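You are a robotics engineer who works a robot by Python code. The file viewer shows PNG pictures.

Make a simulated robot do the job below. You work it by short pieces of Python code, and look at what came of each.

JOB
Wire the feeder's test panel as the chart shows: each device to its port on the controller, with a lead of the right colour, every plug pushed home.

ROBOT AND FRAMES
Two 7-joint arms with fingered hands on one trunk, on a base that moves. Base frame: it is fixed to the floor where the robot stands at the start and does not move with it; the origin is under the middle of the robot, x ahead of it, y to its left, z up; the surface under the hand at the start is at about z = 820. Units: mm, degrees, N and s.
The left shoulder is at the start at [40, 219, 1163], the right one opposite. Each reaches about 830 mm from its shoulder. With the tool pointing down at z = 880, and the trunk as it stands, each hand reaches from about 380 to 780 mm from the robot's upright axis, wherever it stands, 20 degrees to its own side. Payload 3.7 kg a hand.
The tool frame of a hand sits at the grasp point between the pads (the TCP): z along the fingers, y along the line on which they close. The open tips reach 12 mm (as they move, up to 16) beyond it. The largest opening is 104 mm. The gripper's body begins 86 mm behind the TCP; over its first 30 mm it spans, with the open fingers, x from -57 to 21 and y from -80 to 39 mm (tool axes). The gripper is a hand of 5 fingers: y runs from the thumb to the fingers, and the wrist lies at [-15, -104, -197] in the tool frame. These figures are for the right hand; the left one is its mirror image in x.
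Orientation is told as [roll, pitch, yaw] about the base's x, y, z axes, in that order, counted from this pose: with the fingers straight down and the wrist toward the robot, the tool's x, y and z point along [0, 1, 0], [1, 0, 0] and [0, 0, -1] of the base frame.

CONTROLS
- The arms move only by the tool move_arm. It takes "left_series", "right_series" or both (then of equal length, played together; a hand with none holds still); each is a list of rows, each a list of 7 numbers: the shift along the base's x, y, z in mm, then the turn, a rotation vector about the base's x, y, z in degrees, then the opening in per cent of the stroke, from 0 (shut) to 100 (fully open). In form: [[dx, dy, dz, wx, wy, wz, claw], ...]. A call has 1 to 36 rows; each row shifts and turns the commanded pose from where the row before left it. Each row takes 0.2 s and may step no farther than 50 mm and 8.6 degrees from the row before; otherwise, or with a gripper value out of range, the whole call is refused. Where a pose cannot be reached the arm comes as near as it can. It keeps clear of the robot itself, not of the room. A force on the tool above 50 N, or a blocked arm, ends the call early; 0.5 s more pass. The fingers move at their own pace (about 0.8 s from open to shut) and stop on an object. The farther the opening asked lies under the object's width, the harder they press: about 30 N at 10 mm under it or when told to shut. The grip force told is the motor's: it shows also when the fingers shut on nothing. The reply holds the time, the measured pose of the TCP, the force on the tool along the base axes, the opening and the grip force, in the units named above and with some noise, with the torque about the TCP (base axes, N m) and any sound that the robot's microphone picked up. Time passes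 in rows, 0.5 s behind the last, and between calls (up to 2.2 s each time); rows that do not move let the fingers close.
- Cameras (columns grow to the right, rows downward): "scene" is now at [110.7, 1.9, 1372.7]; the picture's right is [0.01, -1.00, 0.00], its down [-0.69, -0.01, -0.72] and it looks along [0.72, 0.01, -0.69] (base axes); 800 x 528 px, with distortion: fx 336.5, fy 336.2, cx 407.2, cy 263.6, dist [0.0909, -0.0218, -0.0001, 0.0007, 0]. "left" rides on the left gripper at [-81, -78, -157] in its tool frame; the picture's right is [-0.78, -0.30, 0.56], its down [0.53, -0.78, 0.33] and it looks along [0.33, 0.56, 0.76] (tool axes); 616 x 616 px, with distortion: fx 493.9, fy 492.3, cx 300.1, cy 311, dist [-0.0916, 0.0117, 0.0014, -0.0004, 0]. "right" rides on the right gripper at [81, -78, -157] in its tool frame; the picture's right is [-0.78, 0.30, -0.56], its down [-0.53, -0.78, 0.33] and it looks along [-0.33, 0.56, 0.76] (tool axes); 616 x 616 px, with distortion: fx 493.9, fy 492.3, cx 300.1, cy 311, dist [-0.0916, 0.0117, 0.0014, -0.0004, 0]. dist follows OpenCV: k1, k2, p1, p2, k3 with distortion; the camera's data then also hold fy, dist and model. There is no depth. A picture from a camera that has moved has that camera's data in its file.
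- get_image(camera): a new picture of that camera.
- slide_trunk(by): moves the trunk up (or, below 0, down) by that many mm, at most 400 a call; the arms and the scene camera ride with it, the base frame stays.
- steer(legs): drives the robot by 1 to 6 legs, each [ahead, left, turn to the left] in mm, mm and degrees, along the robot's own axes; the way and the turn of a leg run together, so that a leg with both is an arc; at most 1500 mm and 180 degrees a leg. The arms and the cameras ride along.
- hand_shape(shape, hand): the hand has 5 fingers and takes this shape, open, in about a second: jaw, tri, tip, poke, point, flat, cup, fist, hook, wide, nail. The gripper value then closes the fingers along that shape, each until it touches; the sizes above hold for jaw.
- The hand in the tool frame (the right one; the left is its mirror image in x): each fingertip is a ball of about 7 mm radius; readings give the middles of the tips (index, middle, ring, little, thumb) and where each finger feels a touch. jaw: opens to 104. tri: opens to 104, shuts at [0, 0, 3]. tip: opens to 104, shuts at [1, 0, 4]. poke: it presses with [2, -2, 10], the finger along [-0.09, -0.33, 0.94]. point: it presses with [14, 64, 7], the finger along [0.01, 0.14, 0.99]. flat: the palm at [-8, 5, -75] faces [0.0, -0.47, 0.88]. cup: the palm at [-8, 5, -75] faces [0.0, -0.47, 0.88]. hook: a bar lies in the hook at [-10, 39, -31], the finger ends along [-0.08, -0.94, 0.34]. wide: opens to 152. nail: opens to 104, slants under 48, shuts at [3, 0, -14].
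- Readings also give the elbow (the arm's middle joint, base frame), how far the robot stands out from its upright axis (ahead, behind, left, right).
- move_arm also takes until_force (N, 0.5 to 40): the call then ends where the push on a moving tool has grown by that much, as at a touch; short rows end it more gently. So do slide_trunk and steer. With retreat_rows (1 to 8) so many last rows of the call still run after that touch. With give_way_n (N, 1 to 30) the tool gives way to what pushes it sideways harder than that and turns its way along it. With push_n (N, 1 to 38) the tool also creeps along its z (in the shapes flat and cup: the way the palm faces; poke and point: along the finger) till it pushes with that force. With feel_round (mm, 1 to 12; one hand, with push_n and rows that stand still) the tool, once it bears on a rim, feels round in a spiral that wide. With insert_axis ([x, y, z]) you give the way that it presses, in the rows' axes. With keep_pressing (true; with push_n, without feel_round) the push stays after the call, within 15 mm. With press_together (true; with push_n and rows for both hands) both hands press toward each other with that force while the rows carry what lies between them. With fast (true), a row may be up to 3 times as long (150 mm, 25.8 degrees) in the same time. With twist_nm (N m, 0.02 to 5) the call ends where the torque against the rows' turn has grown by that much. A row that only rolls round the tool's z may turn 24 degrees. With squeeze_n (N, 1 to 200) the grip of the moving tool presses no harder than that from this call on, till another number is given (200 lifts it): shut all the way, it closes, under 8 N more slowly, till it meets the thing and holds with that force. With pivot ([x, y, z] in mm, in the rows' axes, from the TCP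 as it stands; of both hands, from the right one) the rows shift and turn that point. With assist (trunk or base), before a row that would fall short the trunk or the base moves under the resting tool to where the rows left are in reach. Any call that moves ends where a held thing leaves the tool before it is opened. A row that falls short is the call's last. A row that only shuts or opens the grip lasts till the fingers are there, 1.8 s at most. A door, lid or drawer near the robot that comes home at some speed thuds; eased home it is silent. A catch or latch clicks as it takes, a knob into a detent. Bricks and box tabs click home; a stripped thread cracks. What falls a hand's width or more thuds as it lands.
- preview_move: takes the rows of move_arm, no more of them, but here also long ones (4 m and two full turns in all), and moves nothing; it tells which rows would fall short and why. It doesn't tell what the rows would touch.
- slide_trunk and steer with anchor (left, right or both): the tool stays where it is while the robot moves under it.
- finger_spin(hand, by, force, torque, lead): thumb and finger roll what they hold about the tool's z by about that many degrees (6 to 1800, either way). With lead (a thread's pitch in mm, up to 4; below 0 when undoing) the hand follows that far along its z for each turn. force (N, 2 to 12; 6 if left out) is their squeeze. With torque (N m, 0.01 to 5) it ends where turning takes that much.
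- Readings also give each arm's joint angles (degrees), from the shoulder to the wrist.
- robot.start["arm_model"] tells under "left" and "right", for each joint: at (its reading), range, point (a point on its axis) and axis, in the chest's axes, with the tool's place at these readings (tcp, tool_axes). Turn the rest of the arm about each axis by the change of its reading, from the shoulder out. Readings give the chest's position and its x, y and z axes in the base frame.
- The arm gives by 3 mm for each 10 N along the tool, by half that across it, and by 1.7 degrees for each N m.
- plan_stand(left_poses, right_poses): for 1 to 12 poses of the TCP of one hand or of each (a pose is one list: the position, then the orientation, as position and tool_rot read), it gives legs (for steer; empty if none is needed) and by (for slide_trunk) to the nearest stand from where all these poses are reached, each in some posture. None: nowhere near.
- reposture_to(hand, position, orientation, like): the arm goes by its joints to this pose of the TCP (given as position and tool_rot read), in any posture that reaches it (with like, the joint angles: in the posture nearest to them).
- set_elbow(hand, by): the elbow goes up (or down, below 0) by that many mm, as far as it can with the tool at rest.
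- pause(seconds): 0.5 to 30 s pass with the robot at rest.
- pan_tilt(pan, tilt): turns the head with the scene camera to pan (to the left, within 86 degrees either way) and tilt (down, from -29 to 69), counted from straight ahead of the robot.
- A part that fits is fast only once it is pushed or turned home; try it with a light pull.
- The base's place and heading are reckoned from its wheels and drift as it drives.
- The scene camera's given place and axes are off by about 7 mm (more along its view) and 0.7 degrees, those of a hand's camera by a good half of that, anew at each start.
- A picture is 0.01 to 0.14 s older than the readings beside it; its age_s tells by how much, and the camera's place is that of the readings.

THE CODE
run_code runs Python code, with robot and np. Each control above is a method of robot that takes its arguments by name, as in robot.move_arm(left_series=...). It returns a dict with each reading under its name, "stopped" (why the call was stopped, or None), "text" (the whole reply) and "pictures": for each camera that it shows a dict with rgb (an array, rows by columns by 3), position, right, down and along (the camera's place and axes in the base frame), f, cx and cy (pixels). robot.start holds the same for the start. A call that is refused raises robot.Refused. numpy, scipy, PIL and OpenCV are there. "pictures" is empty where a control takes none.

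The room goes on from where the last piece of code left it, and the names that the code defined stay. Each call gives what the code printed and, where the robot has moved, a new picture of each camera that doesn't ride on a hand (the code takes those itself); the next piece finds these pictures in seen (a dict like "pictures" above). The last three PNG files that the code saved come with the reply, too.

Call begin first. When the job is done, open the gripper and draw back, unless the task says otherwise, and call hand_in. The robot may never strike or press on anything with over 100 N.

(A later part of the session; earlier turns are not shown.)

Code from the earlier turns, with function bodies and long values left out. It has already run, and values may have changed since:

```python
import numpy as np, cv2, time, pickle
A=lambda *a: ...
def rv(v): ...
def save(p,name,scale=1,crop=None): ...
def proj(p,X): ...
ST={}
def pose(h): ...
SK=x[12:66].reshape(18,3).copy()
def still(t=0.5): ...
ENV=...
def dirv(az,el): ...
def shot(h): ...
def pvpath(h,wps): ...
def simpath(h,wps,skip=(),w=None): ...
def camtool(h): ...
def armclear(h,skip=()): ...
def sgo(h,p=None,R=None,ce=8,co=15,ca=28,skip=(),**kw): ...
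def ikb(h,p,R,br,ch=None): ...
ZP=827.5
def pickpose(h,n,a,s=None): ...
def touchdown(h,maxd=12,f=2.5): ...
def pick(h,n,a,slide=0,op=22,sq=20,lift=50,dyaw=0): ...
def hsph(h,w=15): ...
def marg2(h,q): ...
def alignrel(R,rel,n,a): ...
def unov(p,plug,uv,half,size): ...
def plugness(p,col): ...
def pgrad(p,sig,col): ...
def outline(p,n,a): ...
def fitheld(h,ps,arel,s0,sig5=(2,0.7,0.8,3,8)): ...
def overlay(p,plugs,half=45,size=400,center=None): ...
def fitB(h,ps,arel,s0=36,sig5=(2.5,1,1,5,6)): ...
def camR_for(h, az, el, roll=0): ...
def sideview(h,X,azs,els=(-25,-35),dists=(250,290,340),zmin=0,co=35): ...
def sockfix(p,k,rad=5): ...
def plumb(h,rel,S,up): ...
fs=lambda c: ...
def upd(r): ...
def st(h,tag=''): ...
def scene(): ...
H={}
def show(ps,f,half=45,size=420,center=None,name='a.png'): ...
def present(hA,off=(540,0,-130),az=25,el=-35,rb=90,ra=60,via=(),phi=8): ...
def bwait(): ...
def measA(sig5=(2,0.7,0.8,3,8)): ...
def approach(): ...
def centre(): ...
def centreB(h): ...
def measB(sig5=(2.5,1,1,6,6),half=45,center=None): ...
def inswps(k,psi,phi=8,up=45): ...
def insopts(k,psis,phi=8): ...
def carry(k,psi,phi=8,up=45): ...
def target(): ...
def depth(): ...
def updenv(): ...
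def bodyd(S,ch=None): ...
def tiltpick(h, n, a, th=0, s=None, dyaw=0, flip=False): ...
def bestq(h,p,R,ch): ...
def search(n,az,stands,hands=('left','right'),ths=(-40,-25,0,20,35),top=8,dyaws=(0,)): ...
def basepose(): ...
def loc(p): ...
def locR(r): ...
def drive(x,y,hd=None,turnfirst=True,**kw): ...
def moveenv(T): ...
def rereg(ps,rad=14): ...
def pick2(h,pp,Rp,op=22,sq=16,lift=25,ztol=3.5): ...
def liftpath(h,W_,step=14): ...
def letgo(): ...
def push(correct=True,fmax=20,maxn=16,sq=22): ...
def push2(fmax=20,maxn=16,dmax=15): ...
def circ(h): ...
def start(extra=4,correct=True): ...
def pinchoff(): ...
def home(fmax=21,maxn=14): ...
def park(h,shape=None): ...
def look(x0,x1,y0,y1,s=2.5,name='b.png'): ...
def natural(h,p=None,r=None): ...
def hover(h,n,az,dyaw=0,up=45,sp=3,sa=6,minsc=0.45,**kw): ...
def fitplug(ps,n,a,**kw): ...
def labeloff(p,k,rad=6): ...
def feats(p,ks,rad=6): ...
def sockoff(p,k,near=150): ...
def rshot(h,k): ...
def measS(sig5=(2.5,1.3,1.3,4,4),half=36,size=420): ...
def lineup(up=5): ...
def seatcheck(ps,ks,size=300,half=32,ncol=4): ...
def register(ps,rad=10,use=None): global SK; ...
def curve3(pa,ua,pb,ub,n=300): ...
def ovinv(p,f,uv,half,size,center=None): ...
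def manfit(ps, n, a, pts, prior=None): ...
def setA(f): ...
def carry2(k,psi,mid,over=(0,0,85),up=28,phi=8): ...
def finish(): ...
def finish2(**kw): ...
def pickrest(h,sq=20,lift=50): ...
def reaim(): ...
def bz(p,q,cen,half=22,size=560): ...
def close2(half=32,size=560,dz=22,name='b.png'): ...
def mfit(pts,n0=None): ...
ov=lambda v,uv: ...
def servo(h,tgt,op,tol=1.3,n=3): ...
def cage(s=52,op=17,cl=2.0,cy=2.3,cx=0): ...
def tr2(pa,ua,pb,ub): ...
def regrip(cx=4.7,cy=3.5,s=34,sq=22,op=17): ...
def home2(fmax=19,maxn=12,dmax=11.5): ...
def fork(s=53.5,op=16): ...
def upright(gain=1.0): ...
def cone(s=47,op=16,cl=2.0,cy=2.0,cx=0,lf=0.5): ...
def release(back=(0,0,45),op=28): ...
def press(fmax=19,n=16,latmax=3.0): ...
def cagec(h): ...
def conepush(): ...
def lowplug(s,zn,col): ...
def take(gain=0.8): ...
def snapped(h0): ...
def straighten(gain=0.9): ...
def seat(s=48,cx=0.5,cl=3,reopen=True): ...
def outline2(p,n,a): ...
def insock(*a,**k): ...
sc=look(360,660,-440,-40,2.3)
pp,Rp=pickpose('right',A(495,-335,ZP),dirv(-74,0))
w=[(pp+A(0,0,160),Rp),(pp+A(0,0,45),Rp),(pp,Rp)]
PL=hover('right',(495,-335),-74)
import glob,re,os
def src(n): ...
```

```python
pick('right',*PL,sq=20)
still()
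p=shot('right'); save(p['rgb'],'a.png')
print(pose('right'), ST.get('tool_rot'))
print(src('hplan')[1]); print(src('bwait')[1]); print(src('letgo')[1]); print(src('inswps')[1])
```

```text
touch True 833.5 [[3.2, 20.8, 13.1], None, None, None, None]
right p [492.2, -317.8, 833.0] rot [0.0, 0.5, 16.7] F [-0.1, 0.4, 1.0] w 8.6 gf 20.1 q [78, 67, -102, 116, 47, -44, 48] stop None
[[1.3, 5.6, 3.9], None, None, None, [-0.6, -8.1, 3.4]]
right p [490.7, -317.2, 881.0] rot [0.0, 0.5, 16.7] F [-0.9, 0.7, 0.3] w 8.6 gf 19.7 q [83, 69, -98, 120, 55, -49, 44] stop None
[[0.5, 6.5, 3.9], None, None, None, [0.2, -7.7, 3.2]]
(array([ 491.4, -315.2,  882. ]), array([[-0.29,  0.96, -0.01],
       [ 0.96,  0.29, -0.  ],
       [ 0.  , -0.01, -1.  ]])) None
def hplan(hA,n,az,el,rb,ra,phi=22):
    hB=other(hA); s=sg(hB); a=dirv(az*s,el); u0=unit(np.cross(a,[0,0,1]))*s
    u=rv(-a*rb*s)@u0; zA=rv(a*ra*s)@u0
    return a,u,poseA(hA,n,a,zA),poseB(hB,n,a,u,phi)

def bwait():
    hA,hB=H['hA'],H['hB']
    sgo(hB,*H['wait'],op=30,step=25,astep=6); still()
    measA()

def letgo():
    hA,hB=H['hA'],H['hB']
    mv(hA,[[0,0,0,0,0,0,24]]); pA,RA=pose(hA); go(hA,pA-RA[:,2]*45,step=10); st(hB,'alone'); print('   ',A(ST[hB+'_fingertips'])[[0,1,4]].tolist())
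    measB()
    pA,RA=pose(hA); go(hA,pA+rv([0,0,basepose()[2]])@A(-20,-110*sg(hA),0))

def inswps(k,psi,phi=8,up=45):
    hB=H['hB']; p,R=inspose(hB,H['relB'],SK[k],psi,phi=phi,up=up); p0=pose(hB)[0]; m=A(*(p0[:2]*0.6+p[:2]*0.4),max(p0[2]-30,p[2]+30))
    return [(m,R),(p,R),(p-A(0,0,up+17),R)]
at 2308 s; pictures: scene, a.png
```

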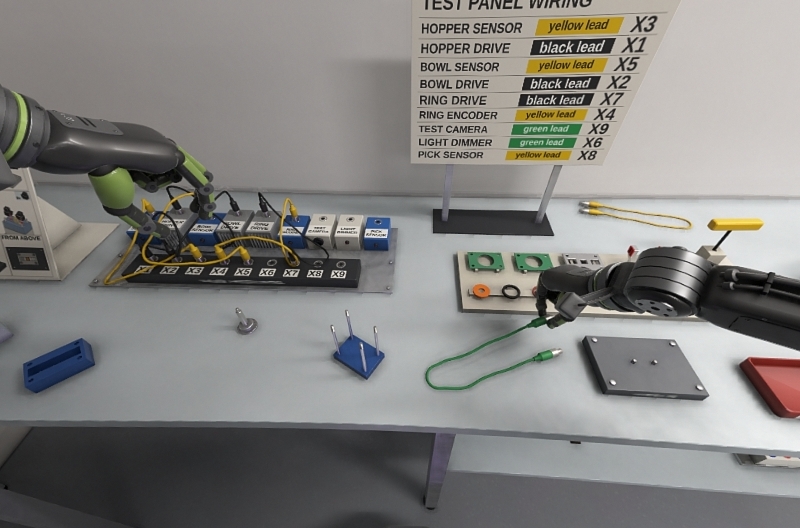

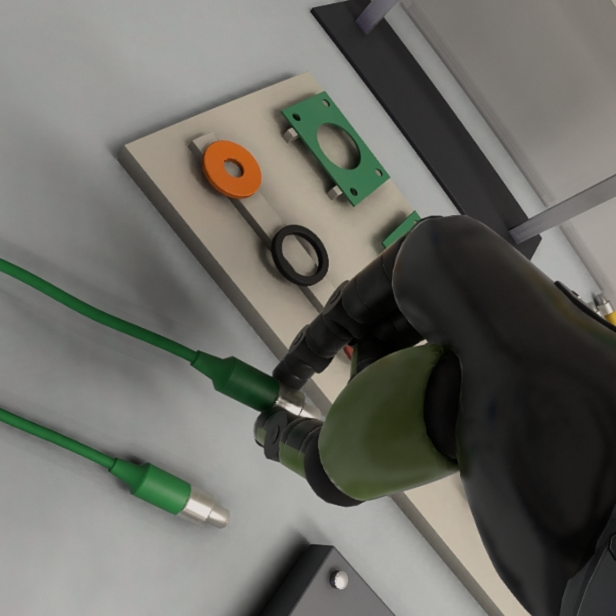

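```python
W_=[(A(475,-285,1040),locR((0,-12,19))),(A(470,-260,1200),locR((0,-32,22)))]
liftpath('right',W_)
still(); p=shot('right'); save(p['rgb'],'a.png')
```

```text
ok ((np.float64(46.134152882309856), 'tray'), (np.float64(200.3322167692724), 'jig'), np.float64(328.210295412851))
 [474.8, -285.3, 1041.8] [-0.4, -0.3, 0.5] w 8.2 gf 20.0 [[0.9, 6.0, 4.4], [1.1, -7.6, 3.6]] 
 [468.7, -261.3, 1198.9] [-0.6, 0.5, 0.4] w 8.1 gf 19.8 [[1.3, 5.6, 3.8], [0.9, -7.5, 2.7]]
at 2315 s; pictures: scene, a.png
```

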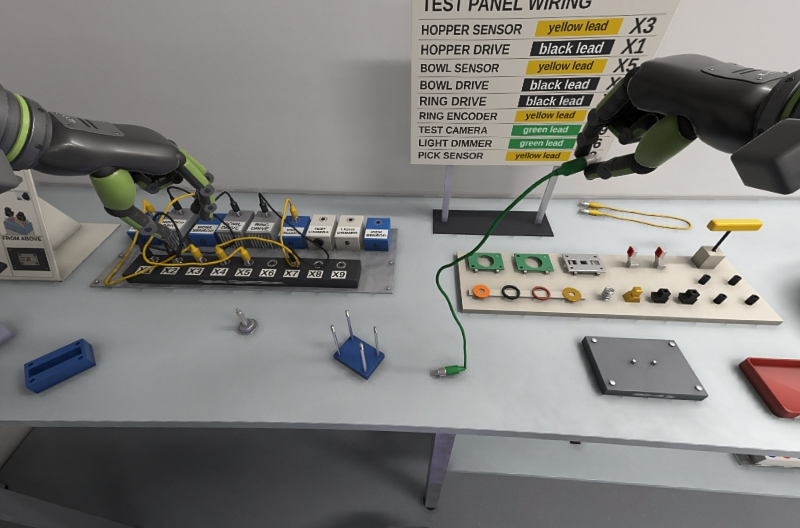

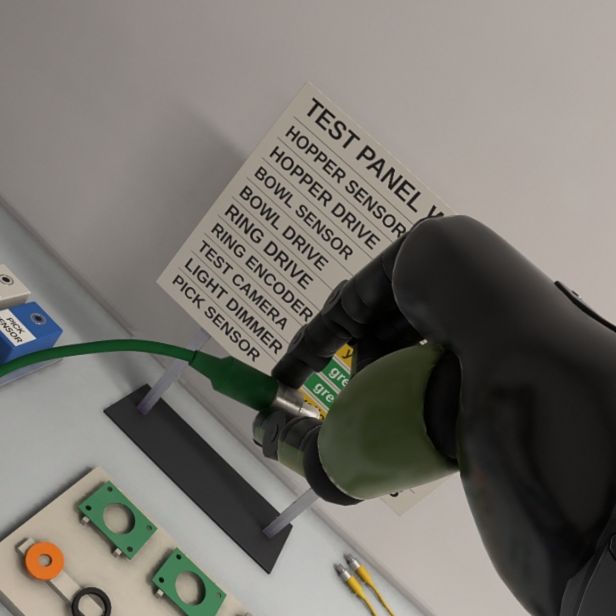

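```python
W_=[(A(465,-265,1330),locR((0,-48,24))),(A(465,-255,1440),locR((0,-58,25)))]
liftpath('right',W_)
still(); p=shot('right'); save(p['rgb'],'a.png')
```

```text
ok ((np.float64(346.36485806888146), 'tray'), (np.float64(304.39657313748387), 'bowl'), np.float64(328.2102925217237))
 [467.1, -266.8, 1328.1] [0.4, 0.6, -1.3] w 8.1 gf 20.2 [[1.5, 6.5, 3.8], [1.6, -8.0, 2.9]] 
 [462.9, -252.4, 1441.6] [0.6, -0.1, -0.1] w 7.9 gf 20.9 [[1.3, 6.7, 3.5], [2.6, -6.3, 3.3]]
at 2323 s; pictures: scene, a.png
```

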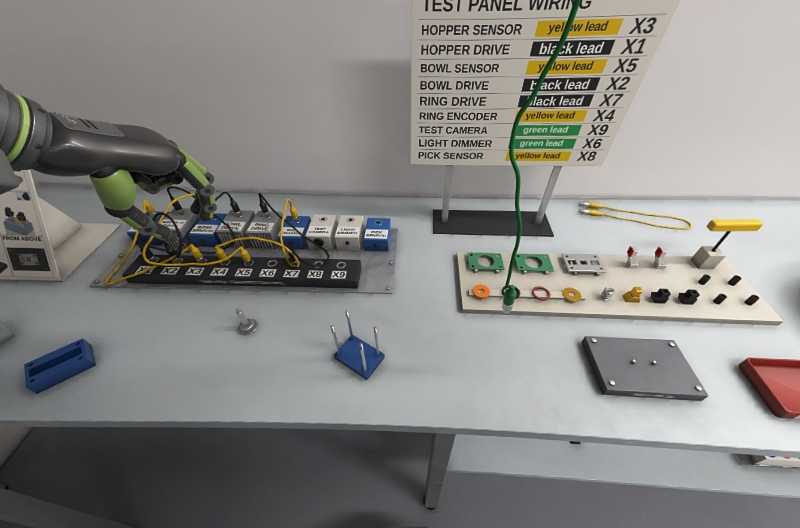

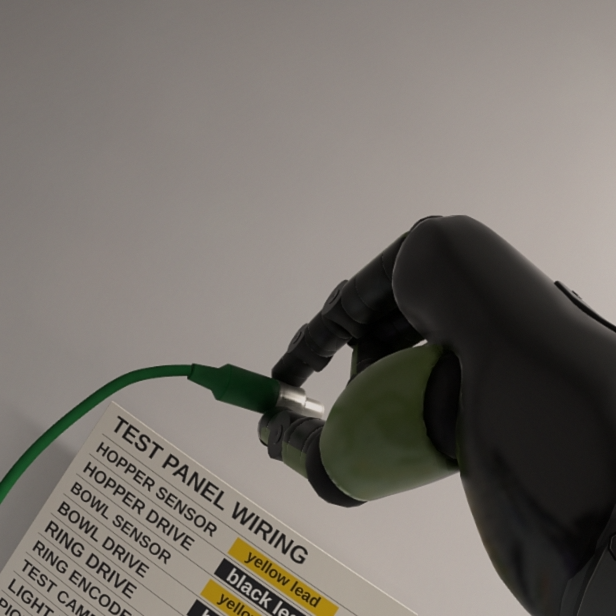

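```python
drive(70,150,-2.1)
drive(131,150,-2.1)
still(1.5)
sc=scene(); T=rereg([sc]); st('right')
print(SK[6],SK[7],SK[8],SK[14],SK[16],SK[17])
print(ENV.keys())
```

```text
base [71.6, 143.9, -2.4] None
base [131.3, 152.3, -2.3] None
reg 13 [-0.66 -4.27 -0.14] res 0.1 0.38
 [549.7, -52.8, 1440.2] [-0.21, -0.06, -0.32] w 8.0 gf 20.1 [[2.2, 7.1, 4.2], [2.2, -6.1, 2.6]] 
[806.26 122.19 871.35] [801.09  55.35 871.34] [795.89 -11.5  865.4 ] [674.18 216.82 855.1 ] [666.36 117.04 855.07] [662.42  67.23 855.15]
dict_keys(['table', 'wall', 'ctrl', 'dev', 'card', 'cardfoot', 'chart', 'chartlegs', 'spindle', 'posts', 'block', 'alu', 'tray', 'key', 'jig', 'sup1', 'sup2', 'plug0', 'plug11', 'plug1', 'plug9', 'plug2', 'plug13', 'plug3', 'plug10', 'upr', 'bowl', 'plug4', 'plug15', 'plug5', 'cab', 'plug12'])
at 2332 s; pictures: scene
```

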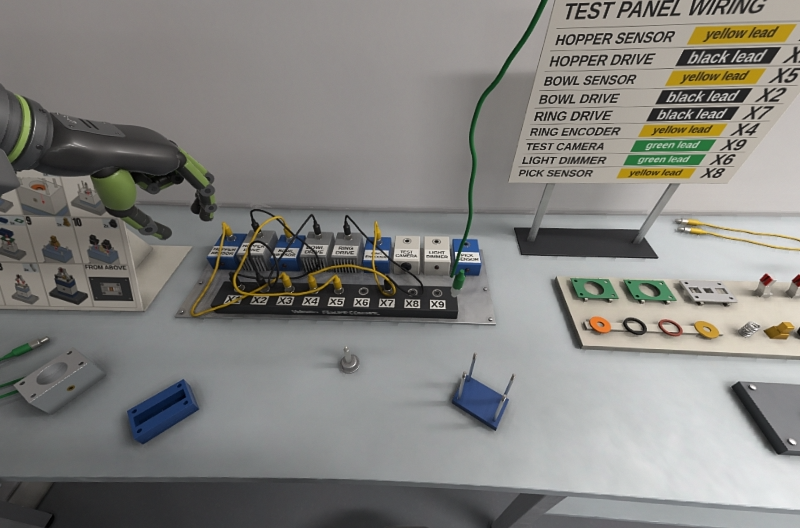

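```python
still(1.0)
sc=scene(); pl=shot('left'); save(pl['rgb'],'a.png')
print([n for n in ['tri','triang','ray','proj','backp','onz','unproj'] if n in globals()])
print(sc['position'],sc['along'],pl['position'],pl['along'])
```

```text
['tri', 'ray', 'proj', 'onz']
[ 227.39  144.78 1382.84] [ 0.7  -0.03 -0.71] [ 434.61  388.52 1257.5 ] [ 0.74 -0.09 -0.66]
at 2337 s; pictures: scene, a.png
```

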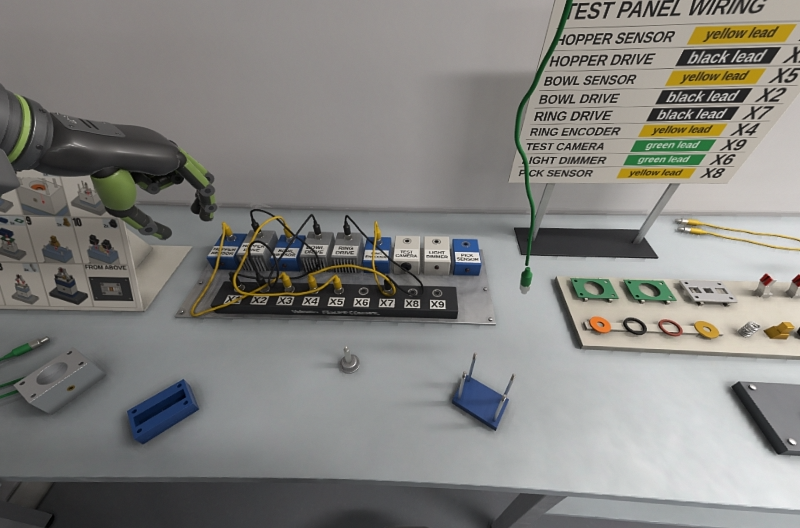

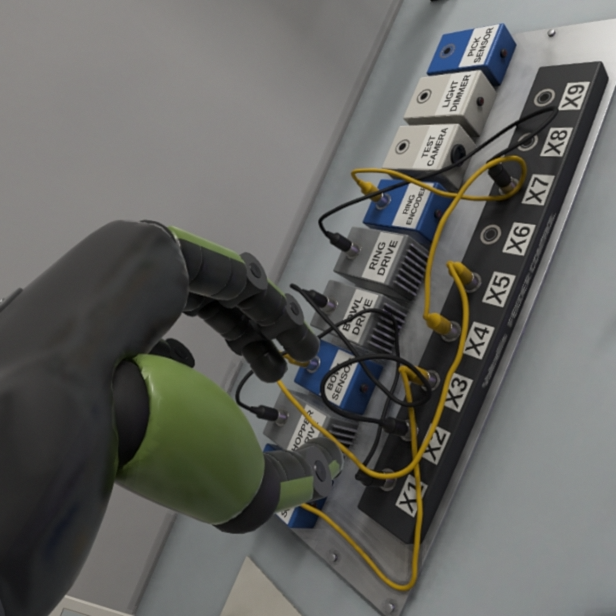

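```python
import cv2
def gbot(sc):
    im=sc['rgb'].astype(int); m=(im[...,1]>im[...,0]+30)&(im[...,1]>im[...,2]+15)
    m[:200]=0; m[:,:380]=0; m[:,560:]=0
    ys,xs=np.nonzero(m); i=ys>ys.max()-8
    return xs[i].mean().round(1),ys.max()
for i in range(3):
    still(4); print([gbot(scene()) for j in range(5)])
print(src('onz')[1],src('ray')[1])
```

```text
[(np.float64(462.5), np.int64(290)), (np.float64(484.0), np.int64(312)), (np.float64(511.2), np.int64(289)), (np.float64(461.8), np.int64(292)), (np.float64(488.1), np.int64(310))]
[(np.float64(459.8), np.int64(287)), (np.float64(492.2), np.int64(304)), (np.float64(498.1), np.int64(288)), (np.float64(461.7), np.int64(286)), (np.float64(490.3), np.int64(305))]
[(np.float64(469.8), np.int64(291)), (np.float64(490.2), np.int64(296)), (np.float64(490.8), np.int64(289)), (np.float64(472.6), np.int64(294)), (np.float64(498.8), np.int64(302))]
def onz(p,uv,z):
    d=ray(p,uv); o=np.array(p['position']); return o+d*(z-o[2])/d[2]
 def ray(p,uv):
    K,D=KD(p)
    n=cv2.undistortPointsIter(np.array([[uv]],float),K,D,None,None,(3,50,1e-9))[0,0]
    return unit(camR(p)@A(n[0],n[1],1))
at 2359 s; pictures: scene
```

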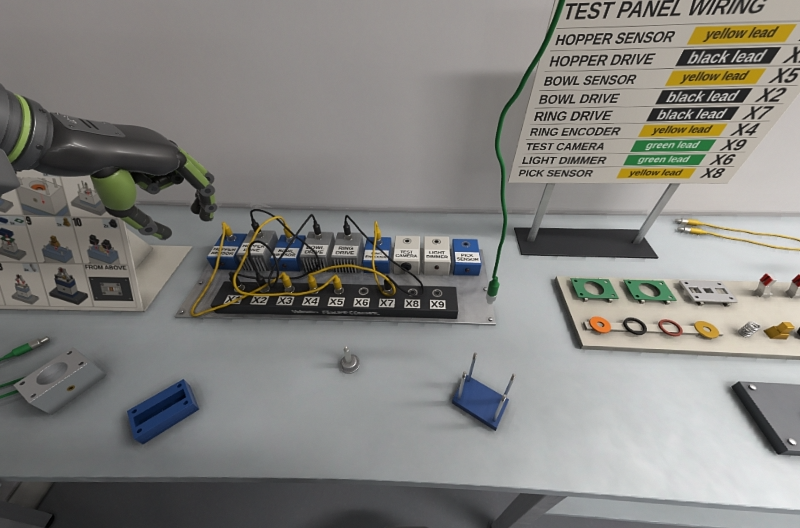

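```python
W_=[(A(580,50,1420),locR((0,-56,27)))]
liftpath('right',W_,step=8)
still(6)
W_=[(A(580,50,1305),locR((0,-50,29))),(A(580,65,1265),locR((0,-44,32))),(A(600,120,1200),locR((0,-35,35)))]
liftpath('right',W_,step=10)
still()
```

```text
ok ((np.float64(317.1683996216257), 'chart'), (np.float64(304.39990602863907), 'posts'), np.float64(323.51222884840746))
 [580.7, 47.2, 1423.2] [-0.9, -0.7, -0.5] w 8.1 gf 19.9 [[1.0, 6.5, 3.9], [1.4, -8.0, 3.5]] 
ok ((np.float64(269.983836180177), 'chart'), (np.float64(293.6721966589535), 'posts'), np.float64(227.6149428875995))
 [580.4, 50.4, 1302.3] [-0.4, -0.6, -0.7] w 8.1 gf 20.2 [[1.1, 5.8, 3.9], [0.8, -7.8, 3.1]] 
 [580.3, 64.9, 1265.8] [0.3, 0.2, -0.2] w 8.1 gf 20.1 [[0.7, 6.1, 4.3], [0.6, -8.1, 3.6]] 
 [598.5, 119.9, 1200.8] [0.3, 0.9, 0.5] w 8.1 gf 19.9 [[1.1, 5.5, 4.2], [1.0, -8.5, 2.9]]
at 2382 s; pictures: scene
```

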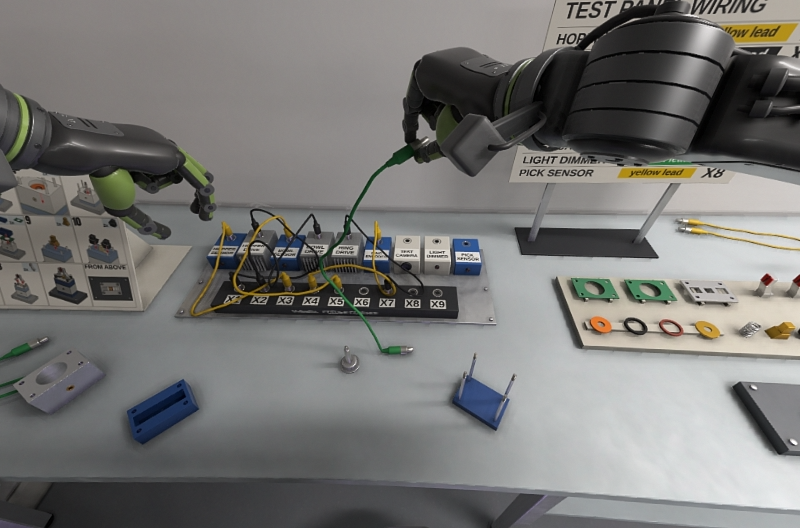

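```python
present('right')
```

```text
inA [-16.66  -0.48  -1.48] [-0.94  0.09 -0.34] 0.5 off [ 0.75 -0.04  1.33] inB [-70.25  -0.29  44.61] [0.46 0.09 0.88]
at 2390 s; pictures: scene, a.png
```

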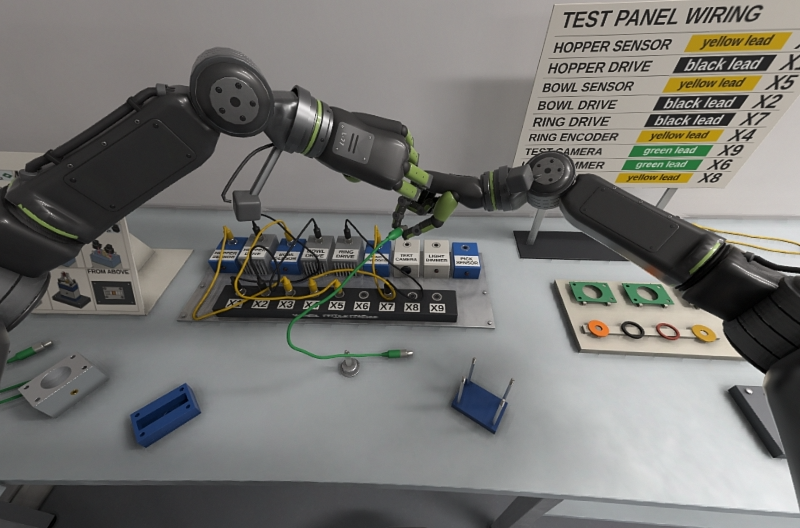

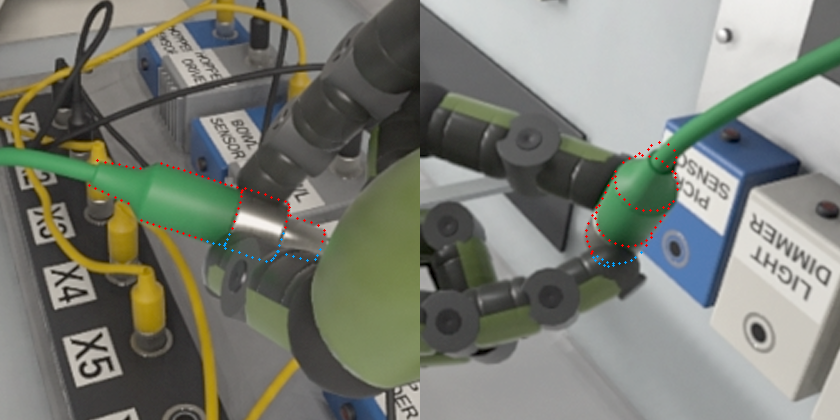

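```python
approach()
sc=scene()
from PIL import Image
im=Image.fromarray(sc['rgb']).crop((260,290,440,400)).resize((900,550),Image.LANCZOS); save(np.array(im),'b.png')
```

```text
inA [-15.69   0.44  -2.99] [-0.92  0.11 -0.38] 0.47 off [0.66 0.34 1.11] inB [ 0.21 -0.29  3.07] [0.19 0.   0.98]
at 2394 s; pictures: scene, a.png, b.png
```

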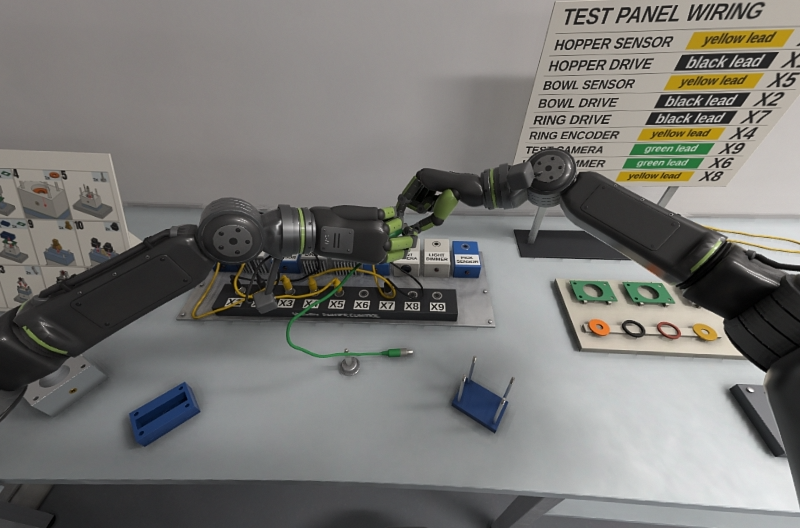

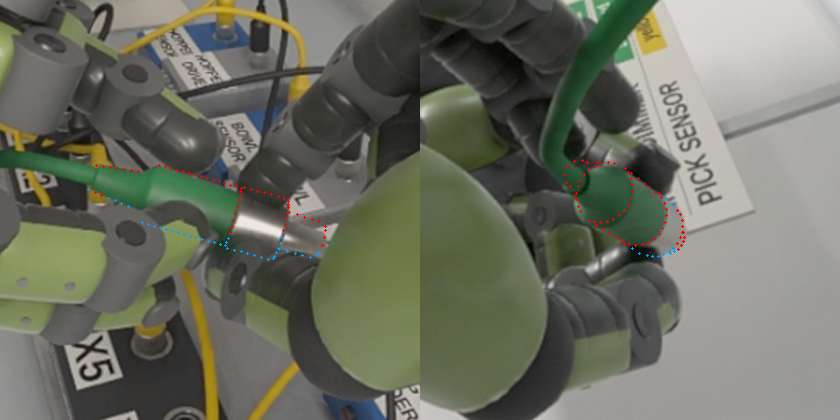

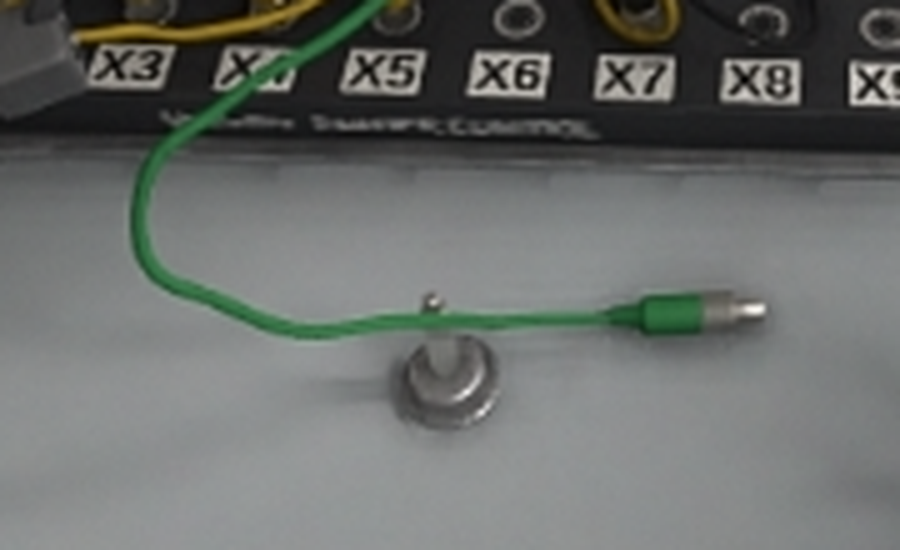

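```python
take()
print(pose('left')[0],pose('right')[0])
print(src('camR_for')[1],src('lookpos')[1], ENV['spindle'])
```

```text
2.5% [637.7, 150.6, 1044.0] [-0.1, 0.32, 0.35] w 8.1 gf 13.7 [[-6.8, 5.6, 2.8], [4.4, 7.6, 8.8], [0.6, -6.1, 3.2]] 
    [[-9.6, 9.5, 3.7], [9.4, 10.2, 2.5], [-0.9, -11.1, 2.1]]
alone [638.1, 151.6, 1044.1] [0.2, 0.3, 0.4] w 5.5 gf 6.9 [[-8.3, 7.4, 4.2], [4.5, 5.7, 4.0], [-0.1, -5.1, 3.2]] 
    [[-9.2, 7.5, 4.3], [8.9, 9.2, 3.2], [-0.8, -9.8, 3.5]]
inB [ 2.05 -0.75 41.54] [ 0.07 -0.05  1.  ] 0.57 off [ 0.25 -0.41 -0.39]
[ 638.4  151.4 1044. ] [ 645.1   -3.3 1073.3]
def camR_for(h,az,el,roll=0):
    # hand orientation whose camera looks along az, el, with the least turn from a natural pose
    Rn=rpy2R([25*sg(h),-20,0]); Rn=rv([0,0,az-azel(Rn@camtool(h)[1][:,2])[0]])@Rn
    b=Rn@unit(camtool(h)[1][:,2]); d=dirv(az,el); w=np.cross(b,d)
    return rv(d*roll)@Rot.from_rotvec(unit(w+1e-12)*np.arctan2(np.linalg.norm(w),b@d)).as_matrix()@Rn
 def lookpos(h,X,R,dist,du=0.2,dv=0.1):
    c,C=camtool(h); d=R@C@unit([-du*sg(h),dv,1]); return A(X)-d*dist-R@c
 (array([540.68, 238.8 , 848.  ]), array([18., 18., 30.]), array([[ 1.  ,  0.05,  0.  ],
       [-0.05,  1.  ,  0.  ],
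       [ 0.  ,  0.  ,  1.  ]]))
at 2405 s; pictures: scene, a.png
```

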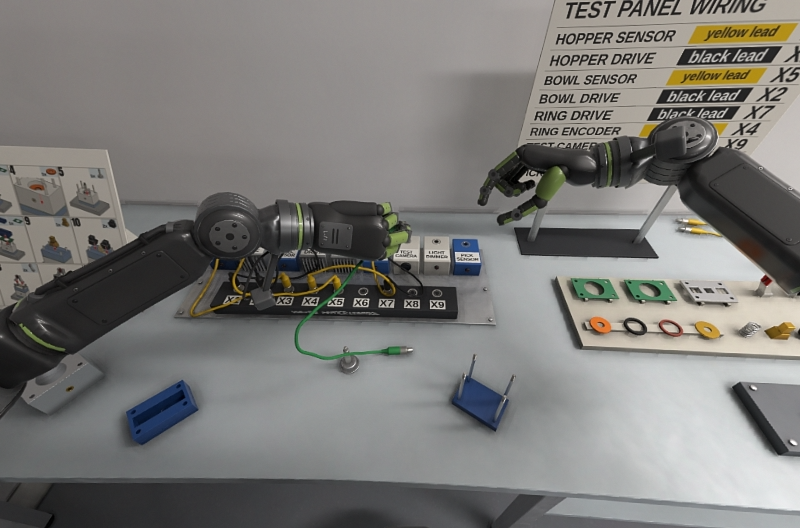

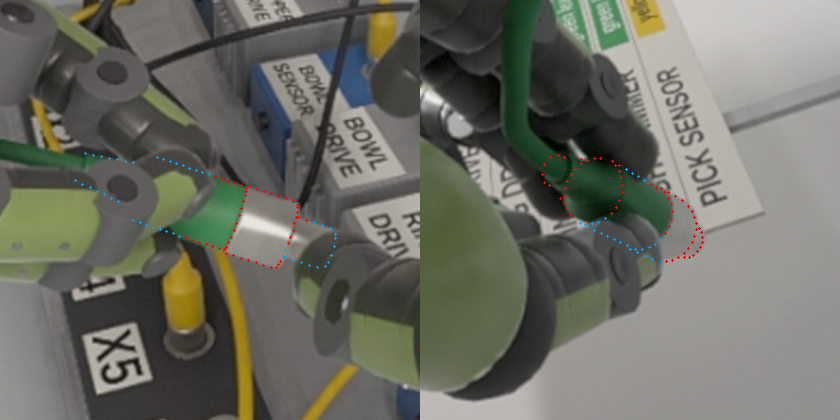

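```python
p,R=pose('right'); sgo('right',p+A(-90,-60,0))
ok=sideview('right',A(545,235,870),[80,70,60],els=(-30,-40),zmin=940,dists=(330,400))
pr=shot('right'); save(pr['rgb'],'a.png')
u=proj(pr,A(541,239,860)); print(u)
u=np.ravel(u)
im=Image.fromarray(pr['rgb']).crop((int(u[0])-110,int(u[1])-110,int(u[0])+110,int(u[1])+110)).resize((770,770),Image.LANCZOS); save(np.array(im),'b.png')
```

```text
view 400 80 -30 0
[190.74 361.21]
at 2409 s; pictures: scene, a.png, b.png
```

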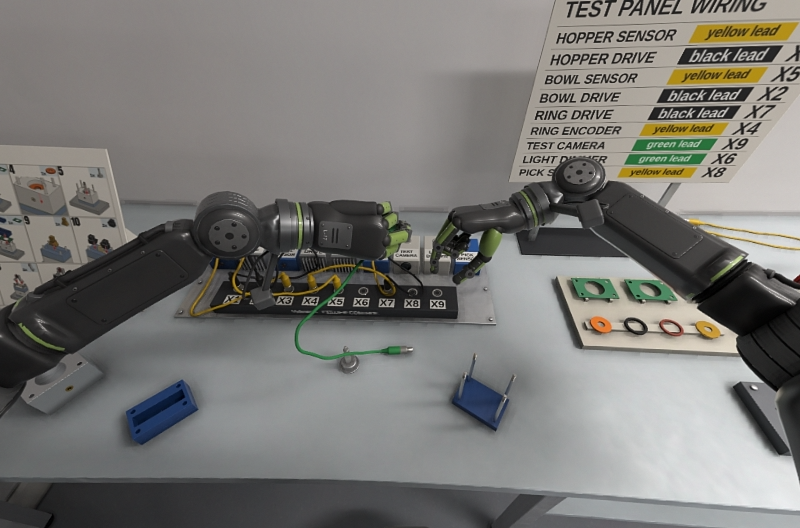

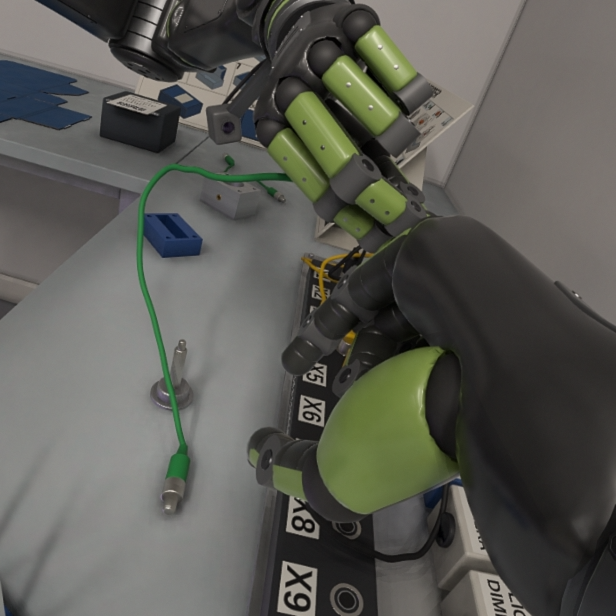

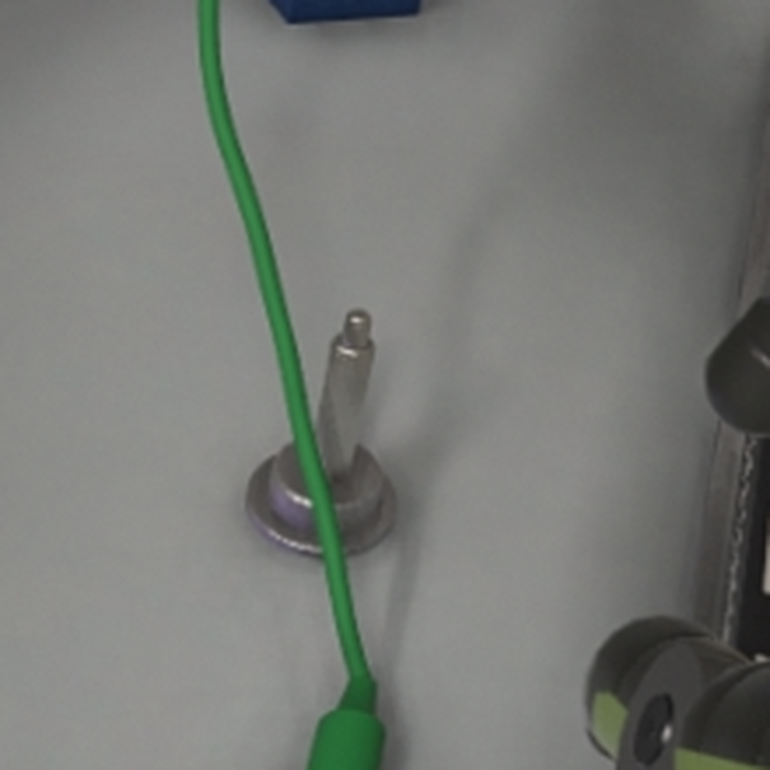

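```python
park('right')
p,R=pose('left'); sgo('left',p+A(-10,-50,140),R,step=14); st('left'); still()
insopts(6,[-40,-30,-20,-10,0,10,20,30])
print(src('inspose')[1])
```

```text
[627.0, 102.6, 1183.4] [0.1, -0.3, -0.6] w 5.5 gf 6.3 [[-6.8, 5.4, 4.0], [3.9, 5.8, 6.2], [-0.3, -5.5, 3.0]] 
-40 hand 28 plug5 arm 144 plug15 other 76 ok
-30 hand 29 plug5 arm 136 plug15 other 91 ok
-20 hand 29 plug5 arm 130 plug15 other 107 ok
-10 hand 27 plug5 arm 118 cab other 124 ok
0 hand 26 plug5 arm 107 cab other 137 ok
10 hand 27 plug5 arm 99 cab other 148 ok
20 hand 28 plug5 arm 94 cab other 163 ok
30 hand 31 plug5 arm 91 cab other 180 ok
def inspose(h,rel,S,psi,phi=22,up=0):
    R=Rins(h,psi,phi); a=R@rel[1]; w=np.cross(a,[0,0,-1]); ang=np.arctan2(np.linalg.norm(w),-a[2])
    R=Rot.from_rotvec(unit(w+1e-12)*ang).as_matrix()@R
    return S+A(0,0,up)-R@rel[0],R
at 2417 s; pictures: scene
```

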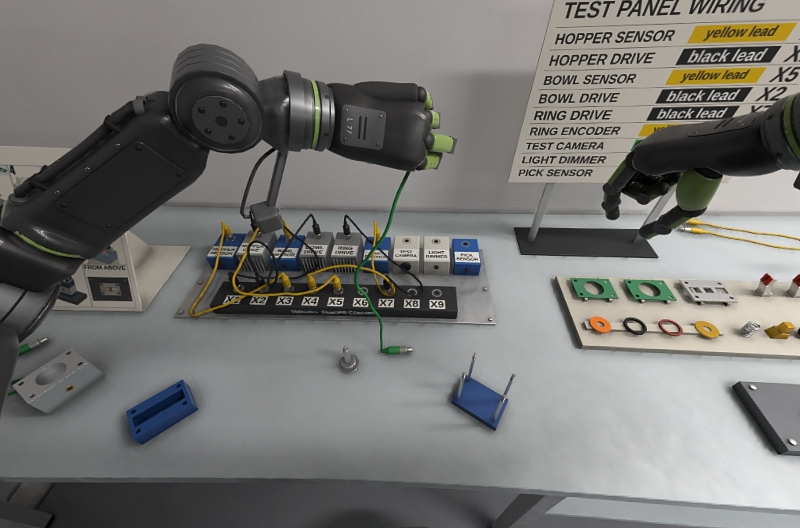

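```python
carry2(6,0,(680,100,1130),over=(-10,0,95),up=35)
sideview('right',SK[6]+A(0,0,30),[55,40,70,25],els=(-25,-35),zmin=925,dists=(290,340,400))
measS(half=45,size=440)
```

```text
ok ((np.float64(50.42204548113893), 'plug5'), (np.float64(132.53987098288414), 'cab'), np.float64(121.16148720684089))
 [804.7, 122.9, 947.2] [0.4, 0.0, 0.3] w 5.6 gf 6.3 [[-7.4, 6.3, 4.1], [5.3, 5.1, 5.0], [0.5, -5.4, 3.5]] 
view 290 40 -25 0
reg [0.07 0.72] 3 [-0.01  0.2 ] 4 inB [ 2.55 -0.67 39.88] [ 0.11 -0.07  0.99] 0.4 nose-sock [ 0.41  0.3  36.01] axis [-0.02  0.04 -1.  ]
at 2431 s; pictures: scene, a.png
```

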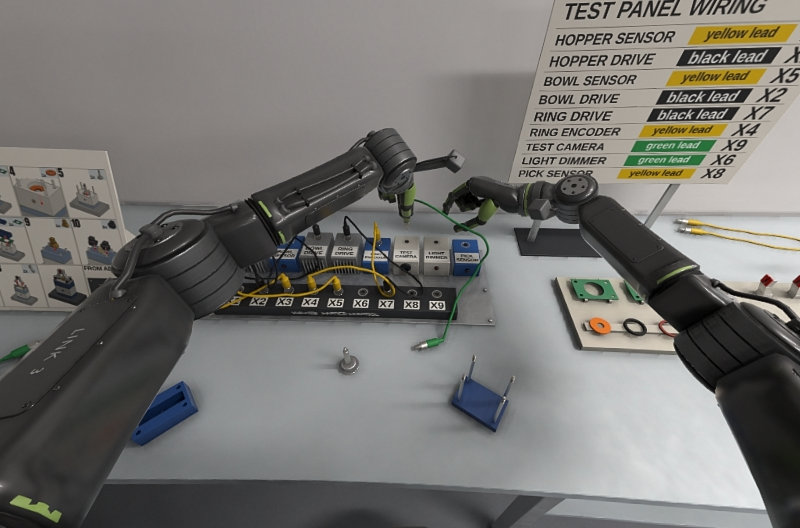

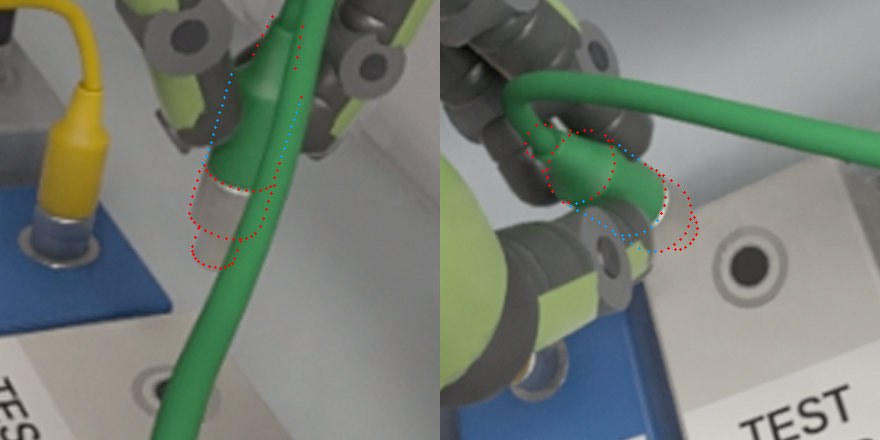

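```python
sideview('right',SK[6]+A(0,0,30),[25,15,60,70],els=(-25,-35),zmin=925,dists=(290,340,400))
measS(half=45,size=440)
```

```text
view 290 25 -25 0
reg [0.75 0.71] 4 [-0.05  0.13] 3 inB [ 2.66 -0.59 39.92] [ 0.12 -0.08  0.99] 0.58 nose-sock [ 0.24  0.28 35.96] axis [-0.02  0.05 -1.  ]
at 2433 s; pictures: scene, a.png
```

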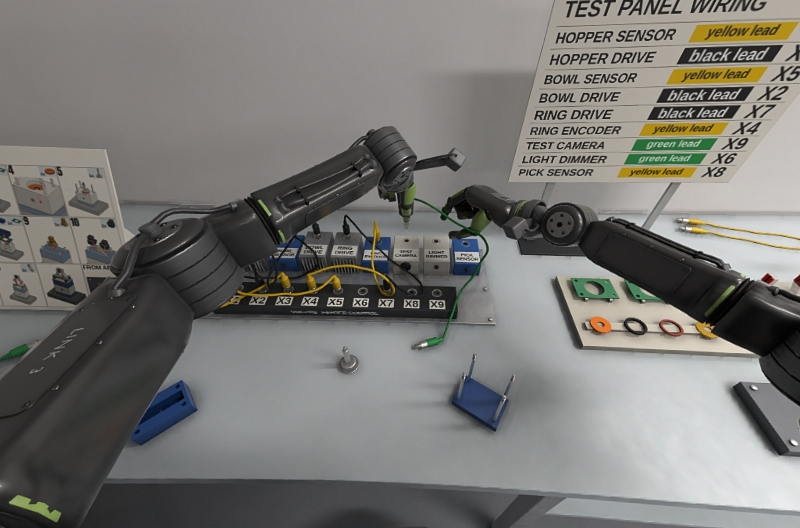

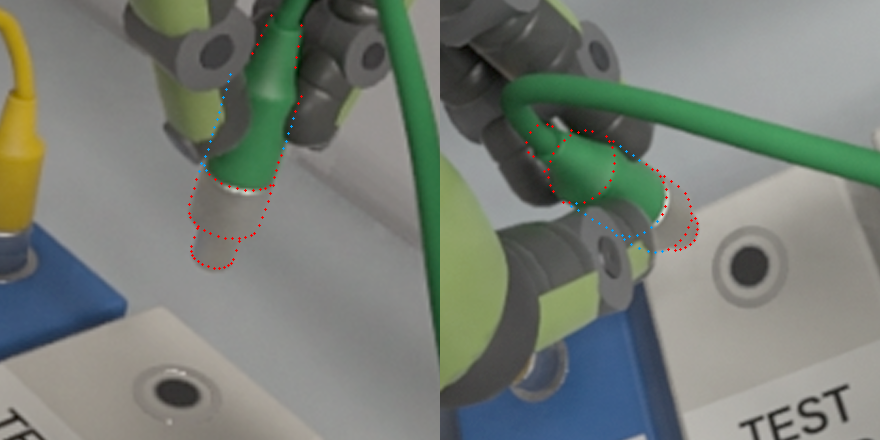

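```python
lineup()
st('right')
```

```text
reg [0.76 0.88] 3 [0.7  0.36] 2 inB [ 1.86 -0.65 39.83] [ 0.11 -0.08  0.99] 0.58 nose-sock [-0.56  0.58  4.13] axis [-0.01 -0.01 -1.  ]
 [804.2, 126.0, 915.2] [0.18, 0.14, -0.67] w 5.6 gf 5.9 [[-6.6, 6.1, 3.8], [5.3, 4.6, 4.9], [-0.3, -5.0, 3.0]] 
 [757.6, 37.5, 950.7] [-0.16, -0.21, 0.42] w 27.4 gf 0.1 []
at 2435 s; pictures: scene, a.png
```

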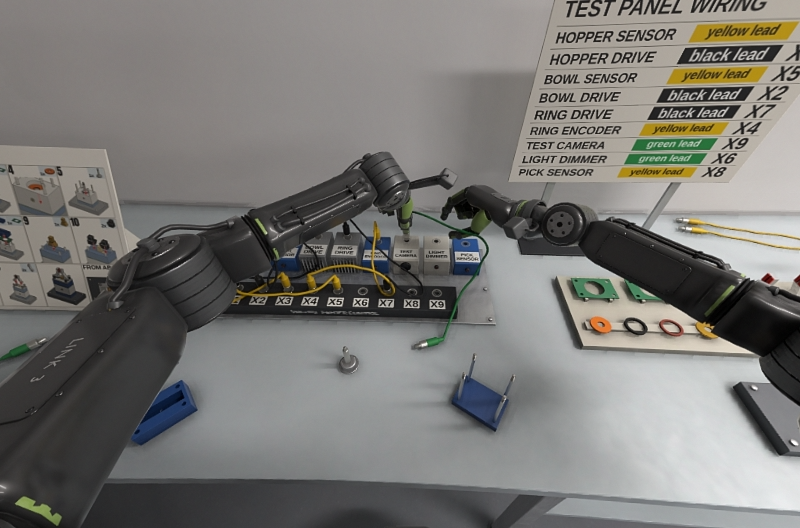

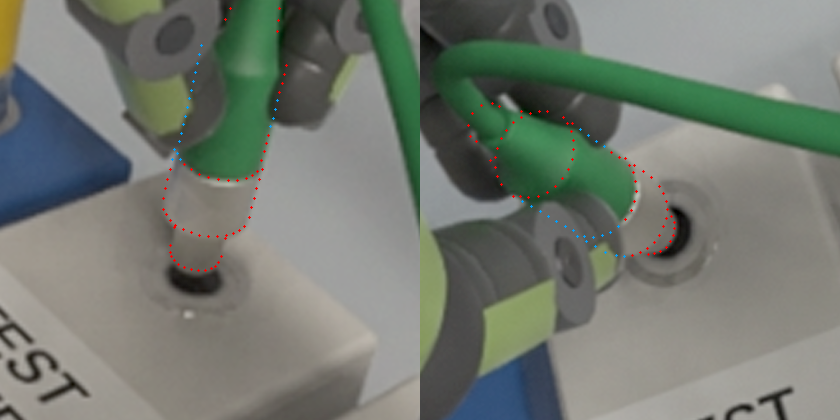

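```python
start()
print(H['d'])
```

```text
0.7:[0.2, 0.3, 1.3] 1.7:[0.2, 0.2, 2.2] 3.0:[-0.2, 0.7, 3.6] 4.1:[-0.8, 0.4, 5.2] 5.7:[-0.2, 0.8, 7.6]
 [804.2, 124.7, 905.4] [-0.21, 0.83, 7.55] w 5.6 gf 8.7 [[-6.7, 6.3, 3.1], [4.0, 4.6, 6.0], [-0.3, -4.8, 2.5]] 
in socket: depth 4.1 axis [-0. -0. -1.] 0.62 3 2
4.132320043517893
at 2442 s; pictures: scene, a.png
```

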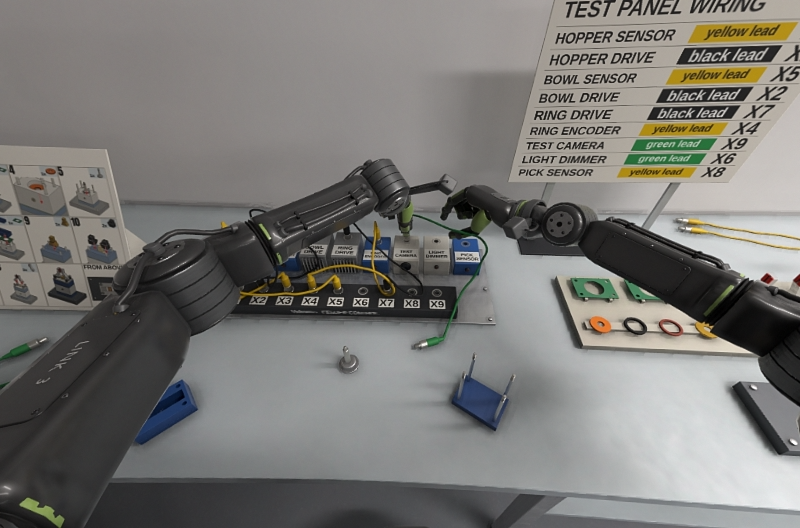

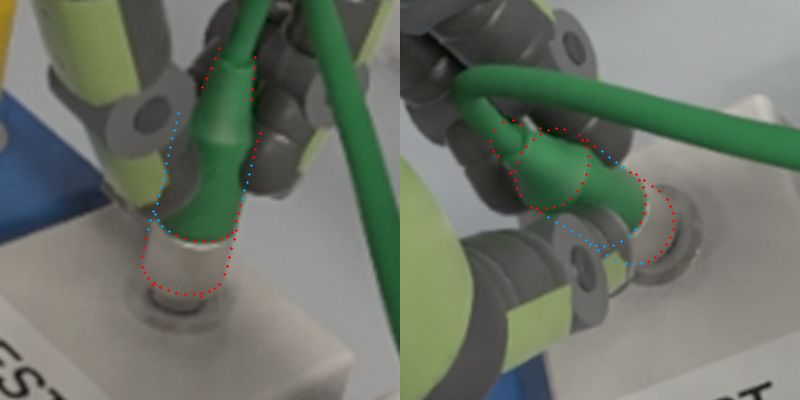

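```python
print(seat())
```

```text
in socket: depth 4.2 axis [-0.    0.01 -1.  ] 0.67 3 2
placed [804.9, 123.5, 918.6] [0.5, 0.1, -0.2] w 16.4 gf 0.1 [] 
   tgt [805.6  123.28 918.43]
10% [804.9, 123.7, 918.5] [-0.25, -0.14, 0.21] w 10.8 gf 0.0 [] 
    [[-9.2, 10.7, 4.0], [8.9, 10.8, 2.8], [0.0, -10.9, 1.6]]
6% [805.7, 123.6, 919.2] [-0.16, 0.15, 0.3] w 9.1 gf 5.0 [[-3.8, 6.6, 3.8], [5.5, 7.6, 10.0], [0.9, -4.7, 7.4]] 
    [[-9.2, 10.3, 2.9], [9.3, 9.2, 2.6], [-1.1, -8.4, 1.9]]
3% [805.8, 123.5, 919.1] [-0.01, -0.14, 1.43] w 10.3 gf 4.8 [[-4.0, 5.4, 3.3], [4.9, 7.0, 9.7], [0.0, -4.3, 7.4]] 
    [[-9.2, 10.3, 2.9], [9.3, 9.2, 2.6], [-0.6, -8.3, 1.1]]
in socket: depth 4.3 axis [-0.08  0.02 -1.  ] 0.68 3 2
moved [-3.3  0.8  0. ] [803.0, 123.9, 917.9] [0.2, 0.26, 2.43] w 10.4 gf 5.1 [[-4.6, 6.1, 2.2], [4.5, 6.7, 8.5], [-0.6, -3.8, 6.3]] 
  >> heard snap
919.0:[0.5, 0.3, 3.9] 918.1:[-0.9, 0.0, 6.9] 917.7:[-1.3, 0.5, 8.4] 915.8:[-1.2, 0.3, 9.9] 915.4:[-0.9, -0.0, 11.6] 912.6:[-1.2, 0.3, 8.3] 912.1:[-1.0, 1.0, 11.2] 911.6:[-0.1, 1.5, 12.2] 911.4:[-1.2, 1.1, 15.0]
 [802.4, 124.0, 911.4] [-1.19, 1.07, 14.96] w 10.4 gf 4.3 [[-5.5, 8.4, 6.3], [5.8, 6.8, 8.2], [-0.5, -4.2, 5.1]] 
SNAP
True
at 2460 s; pictures: scene, a.png, b.png
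```

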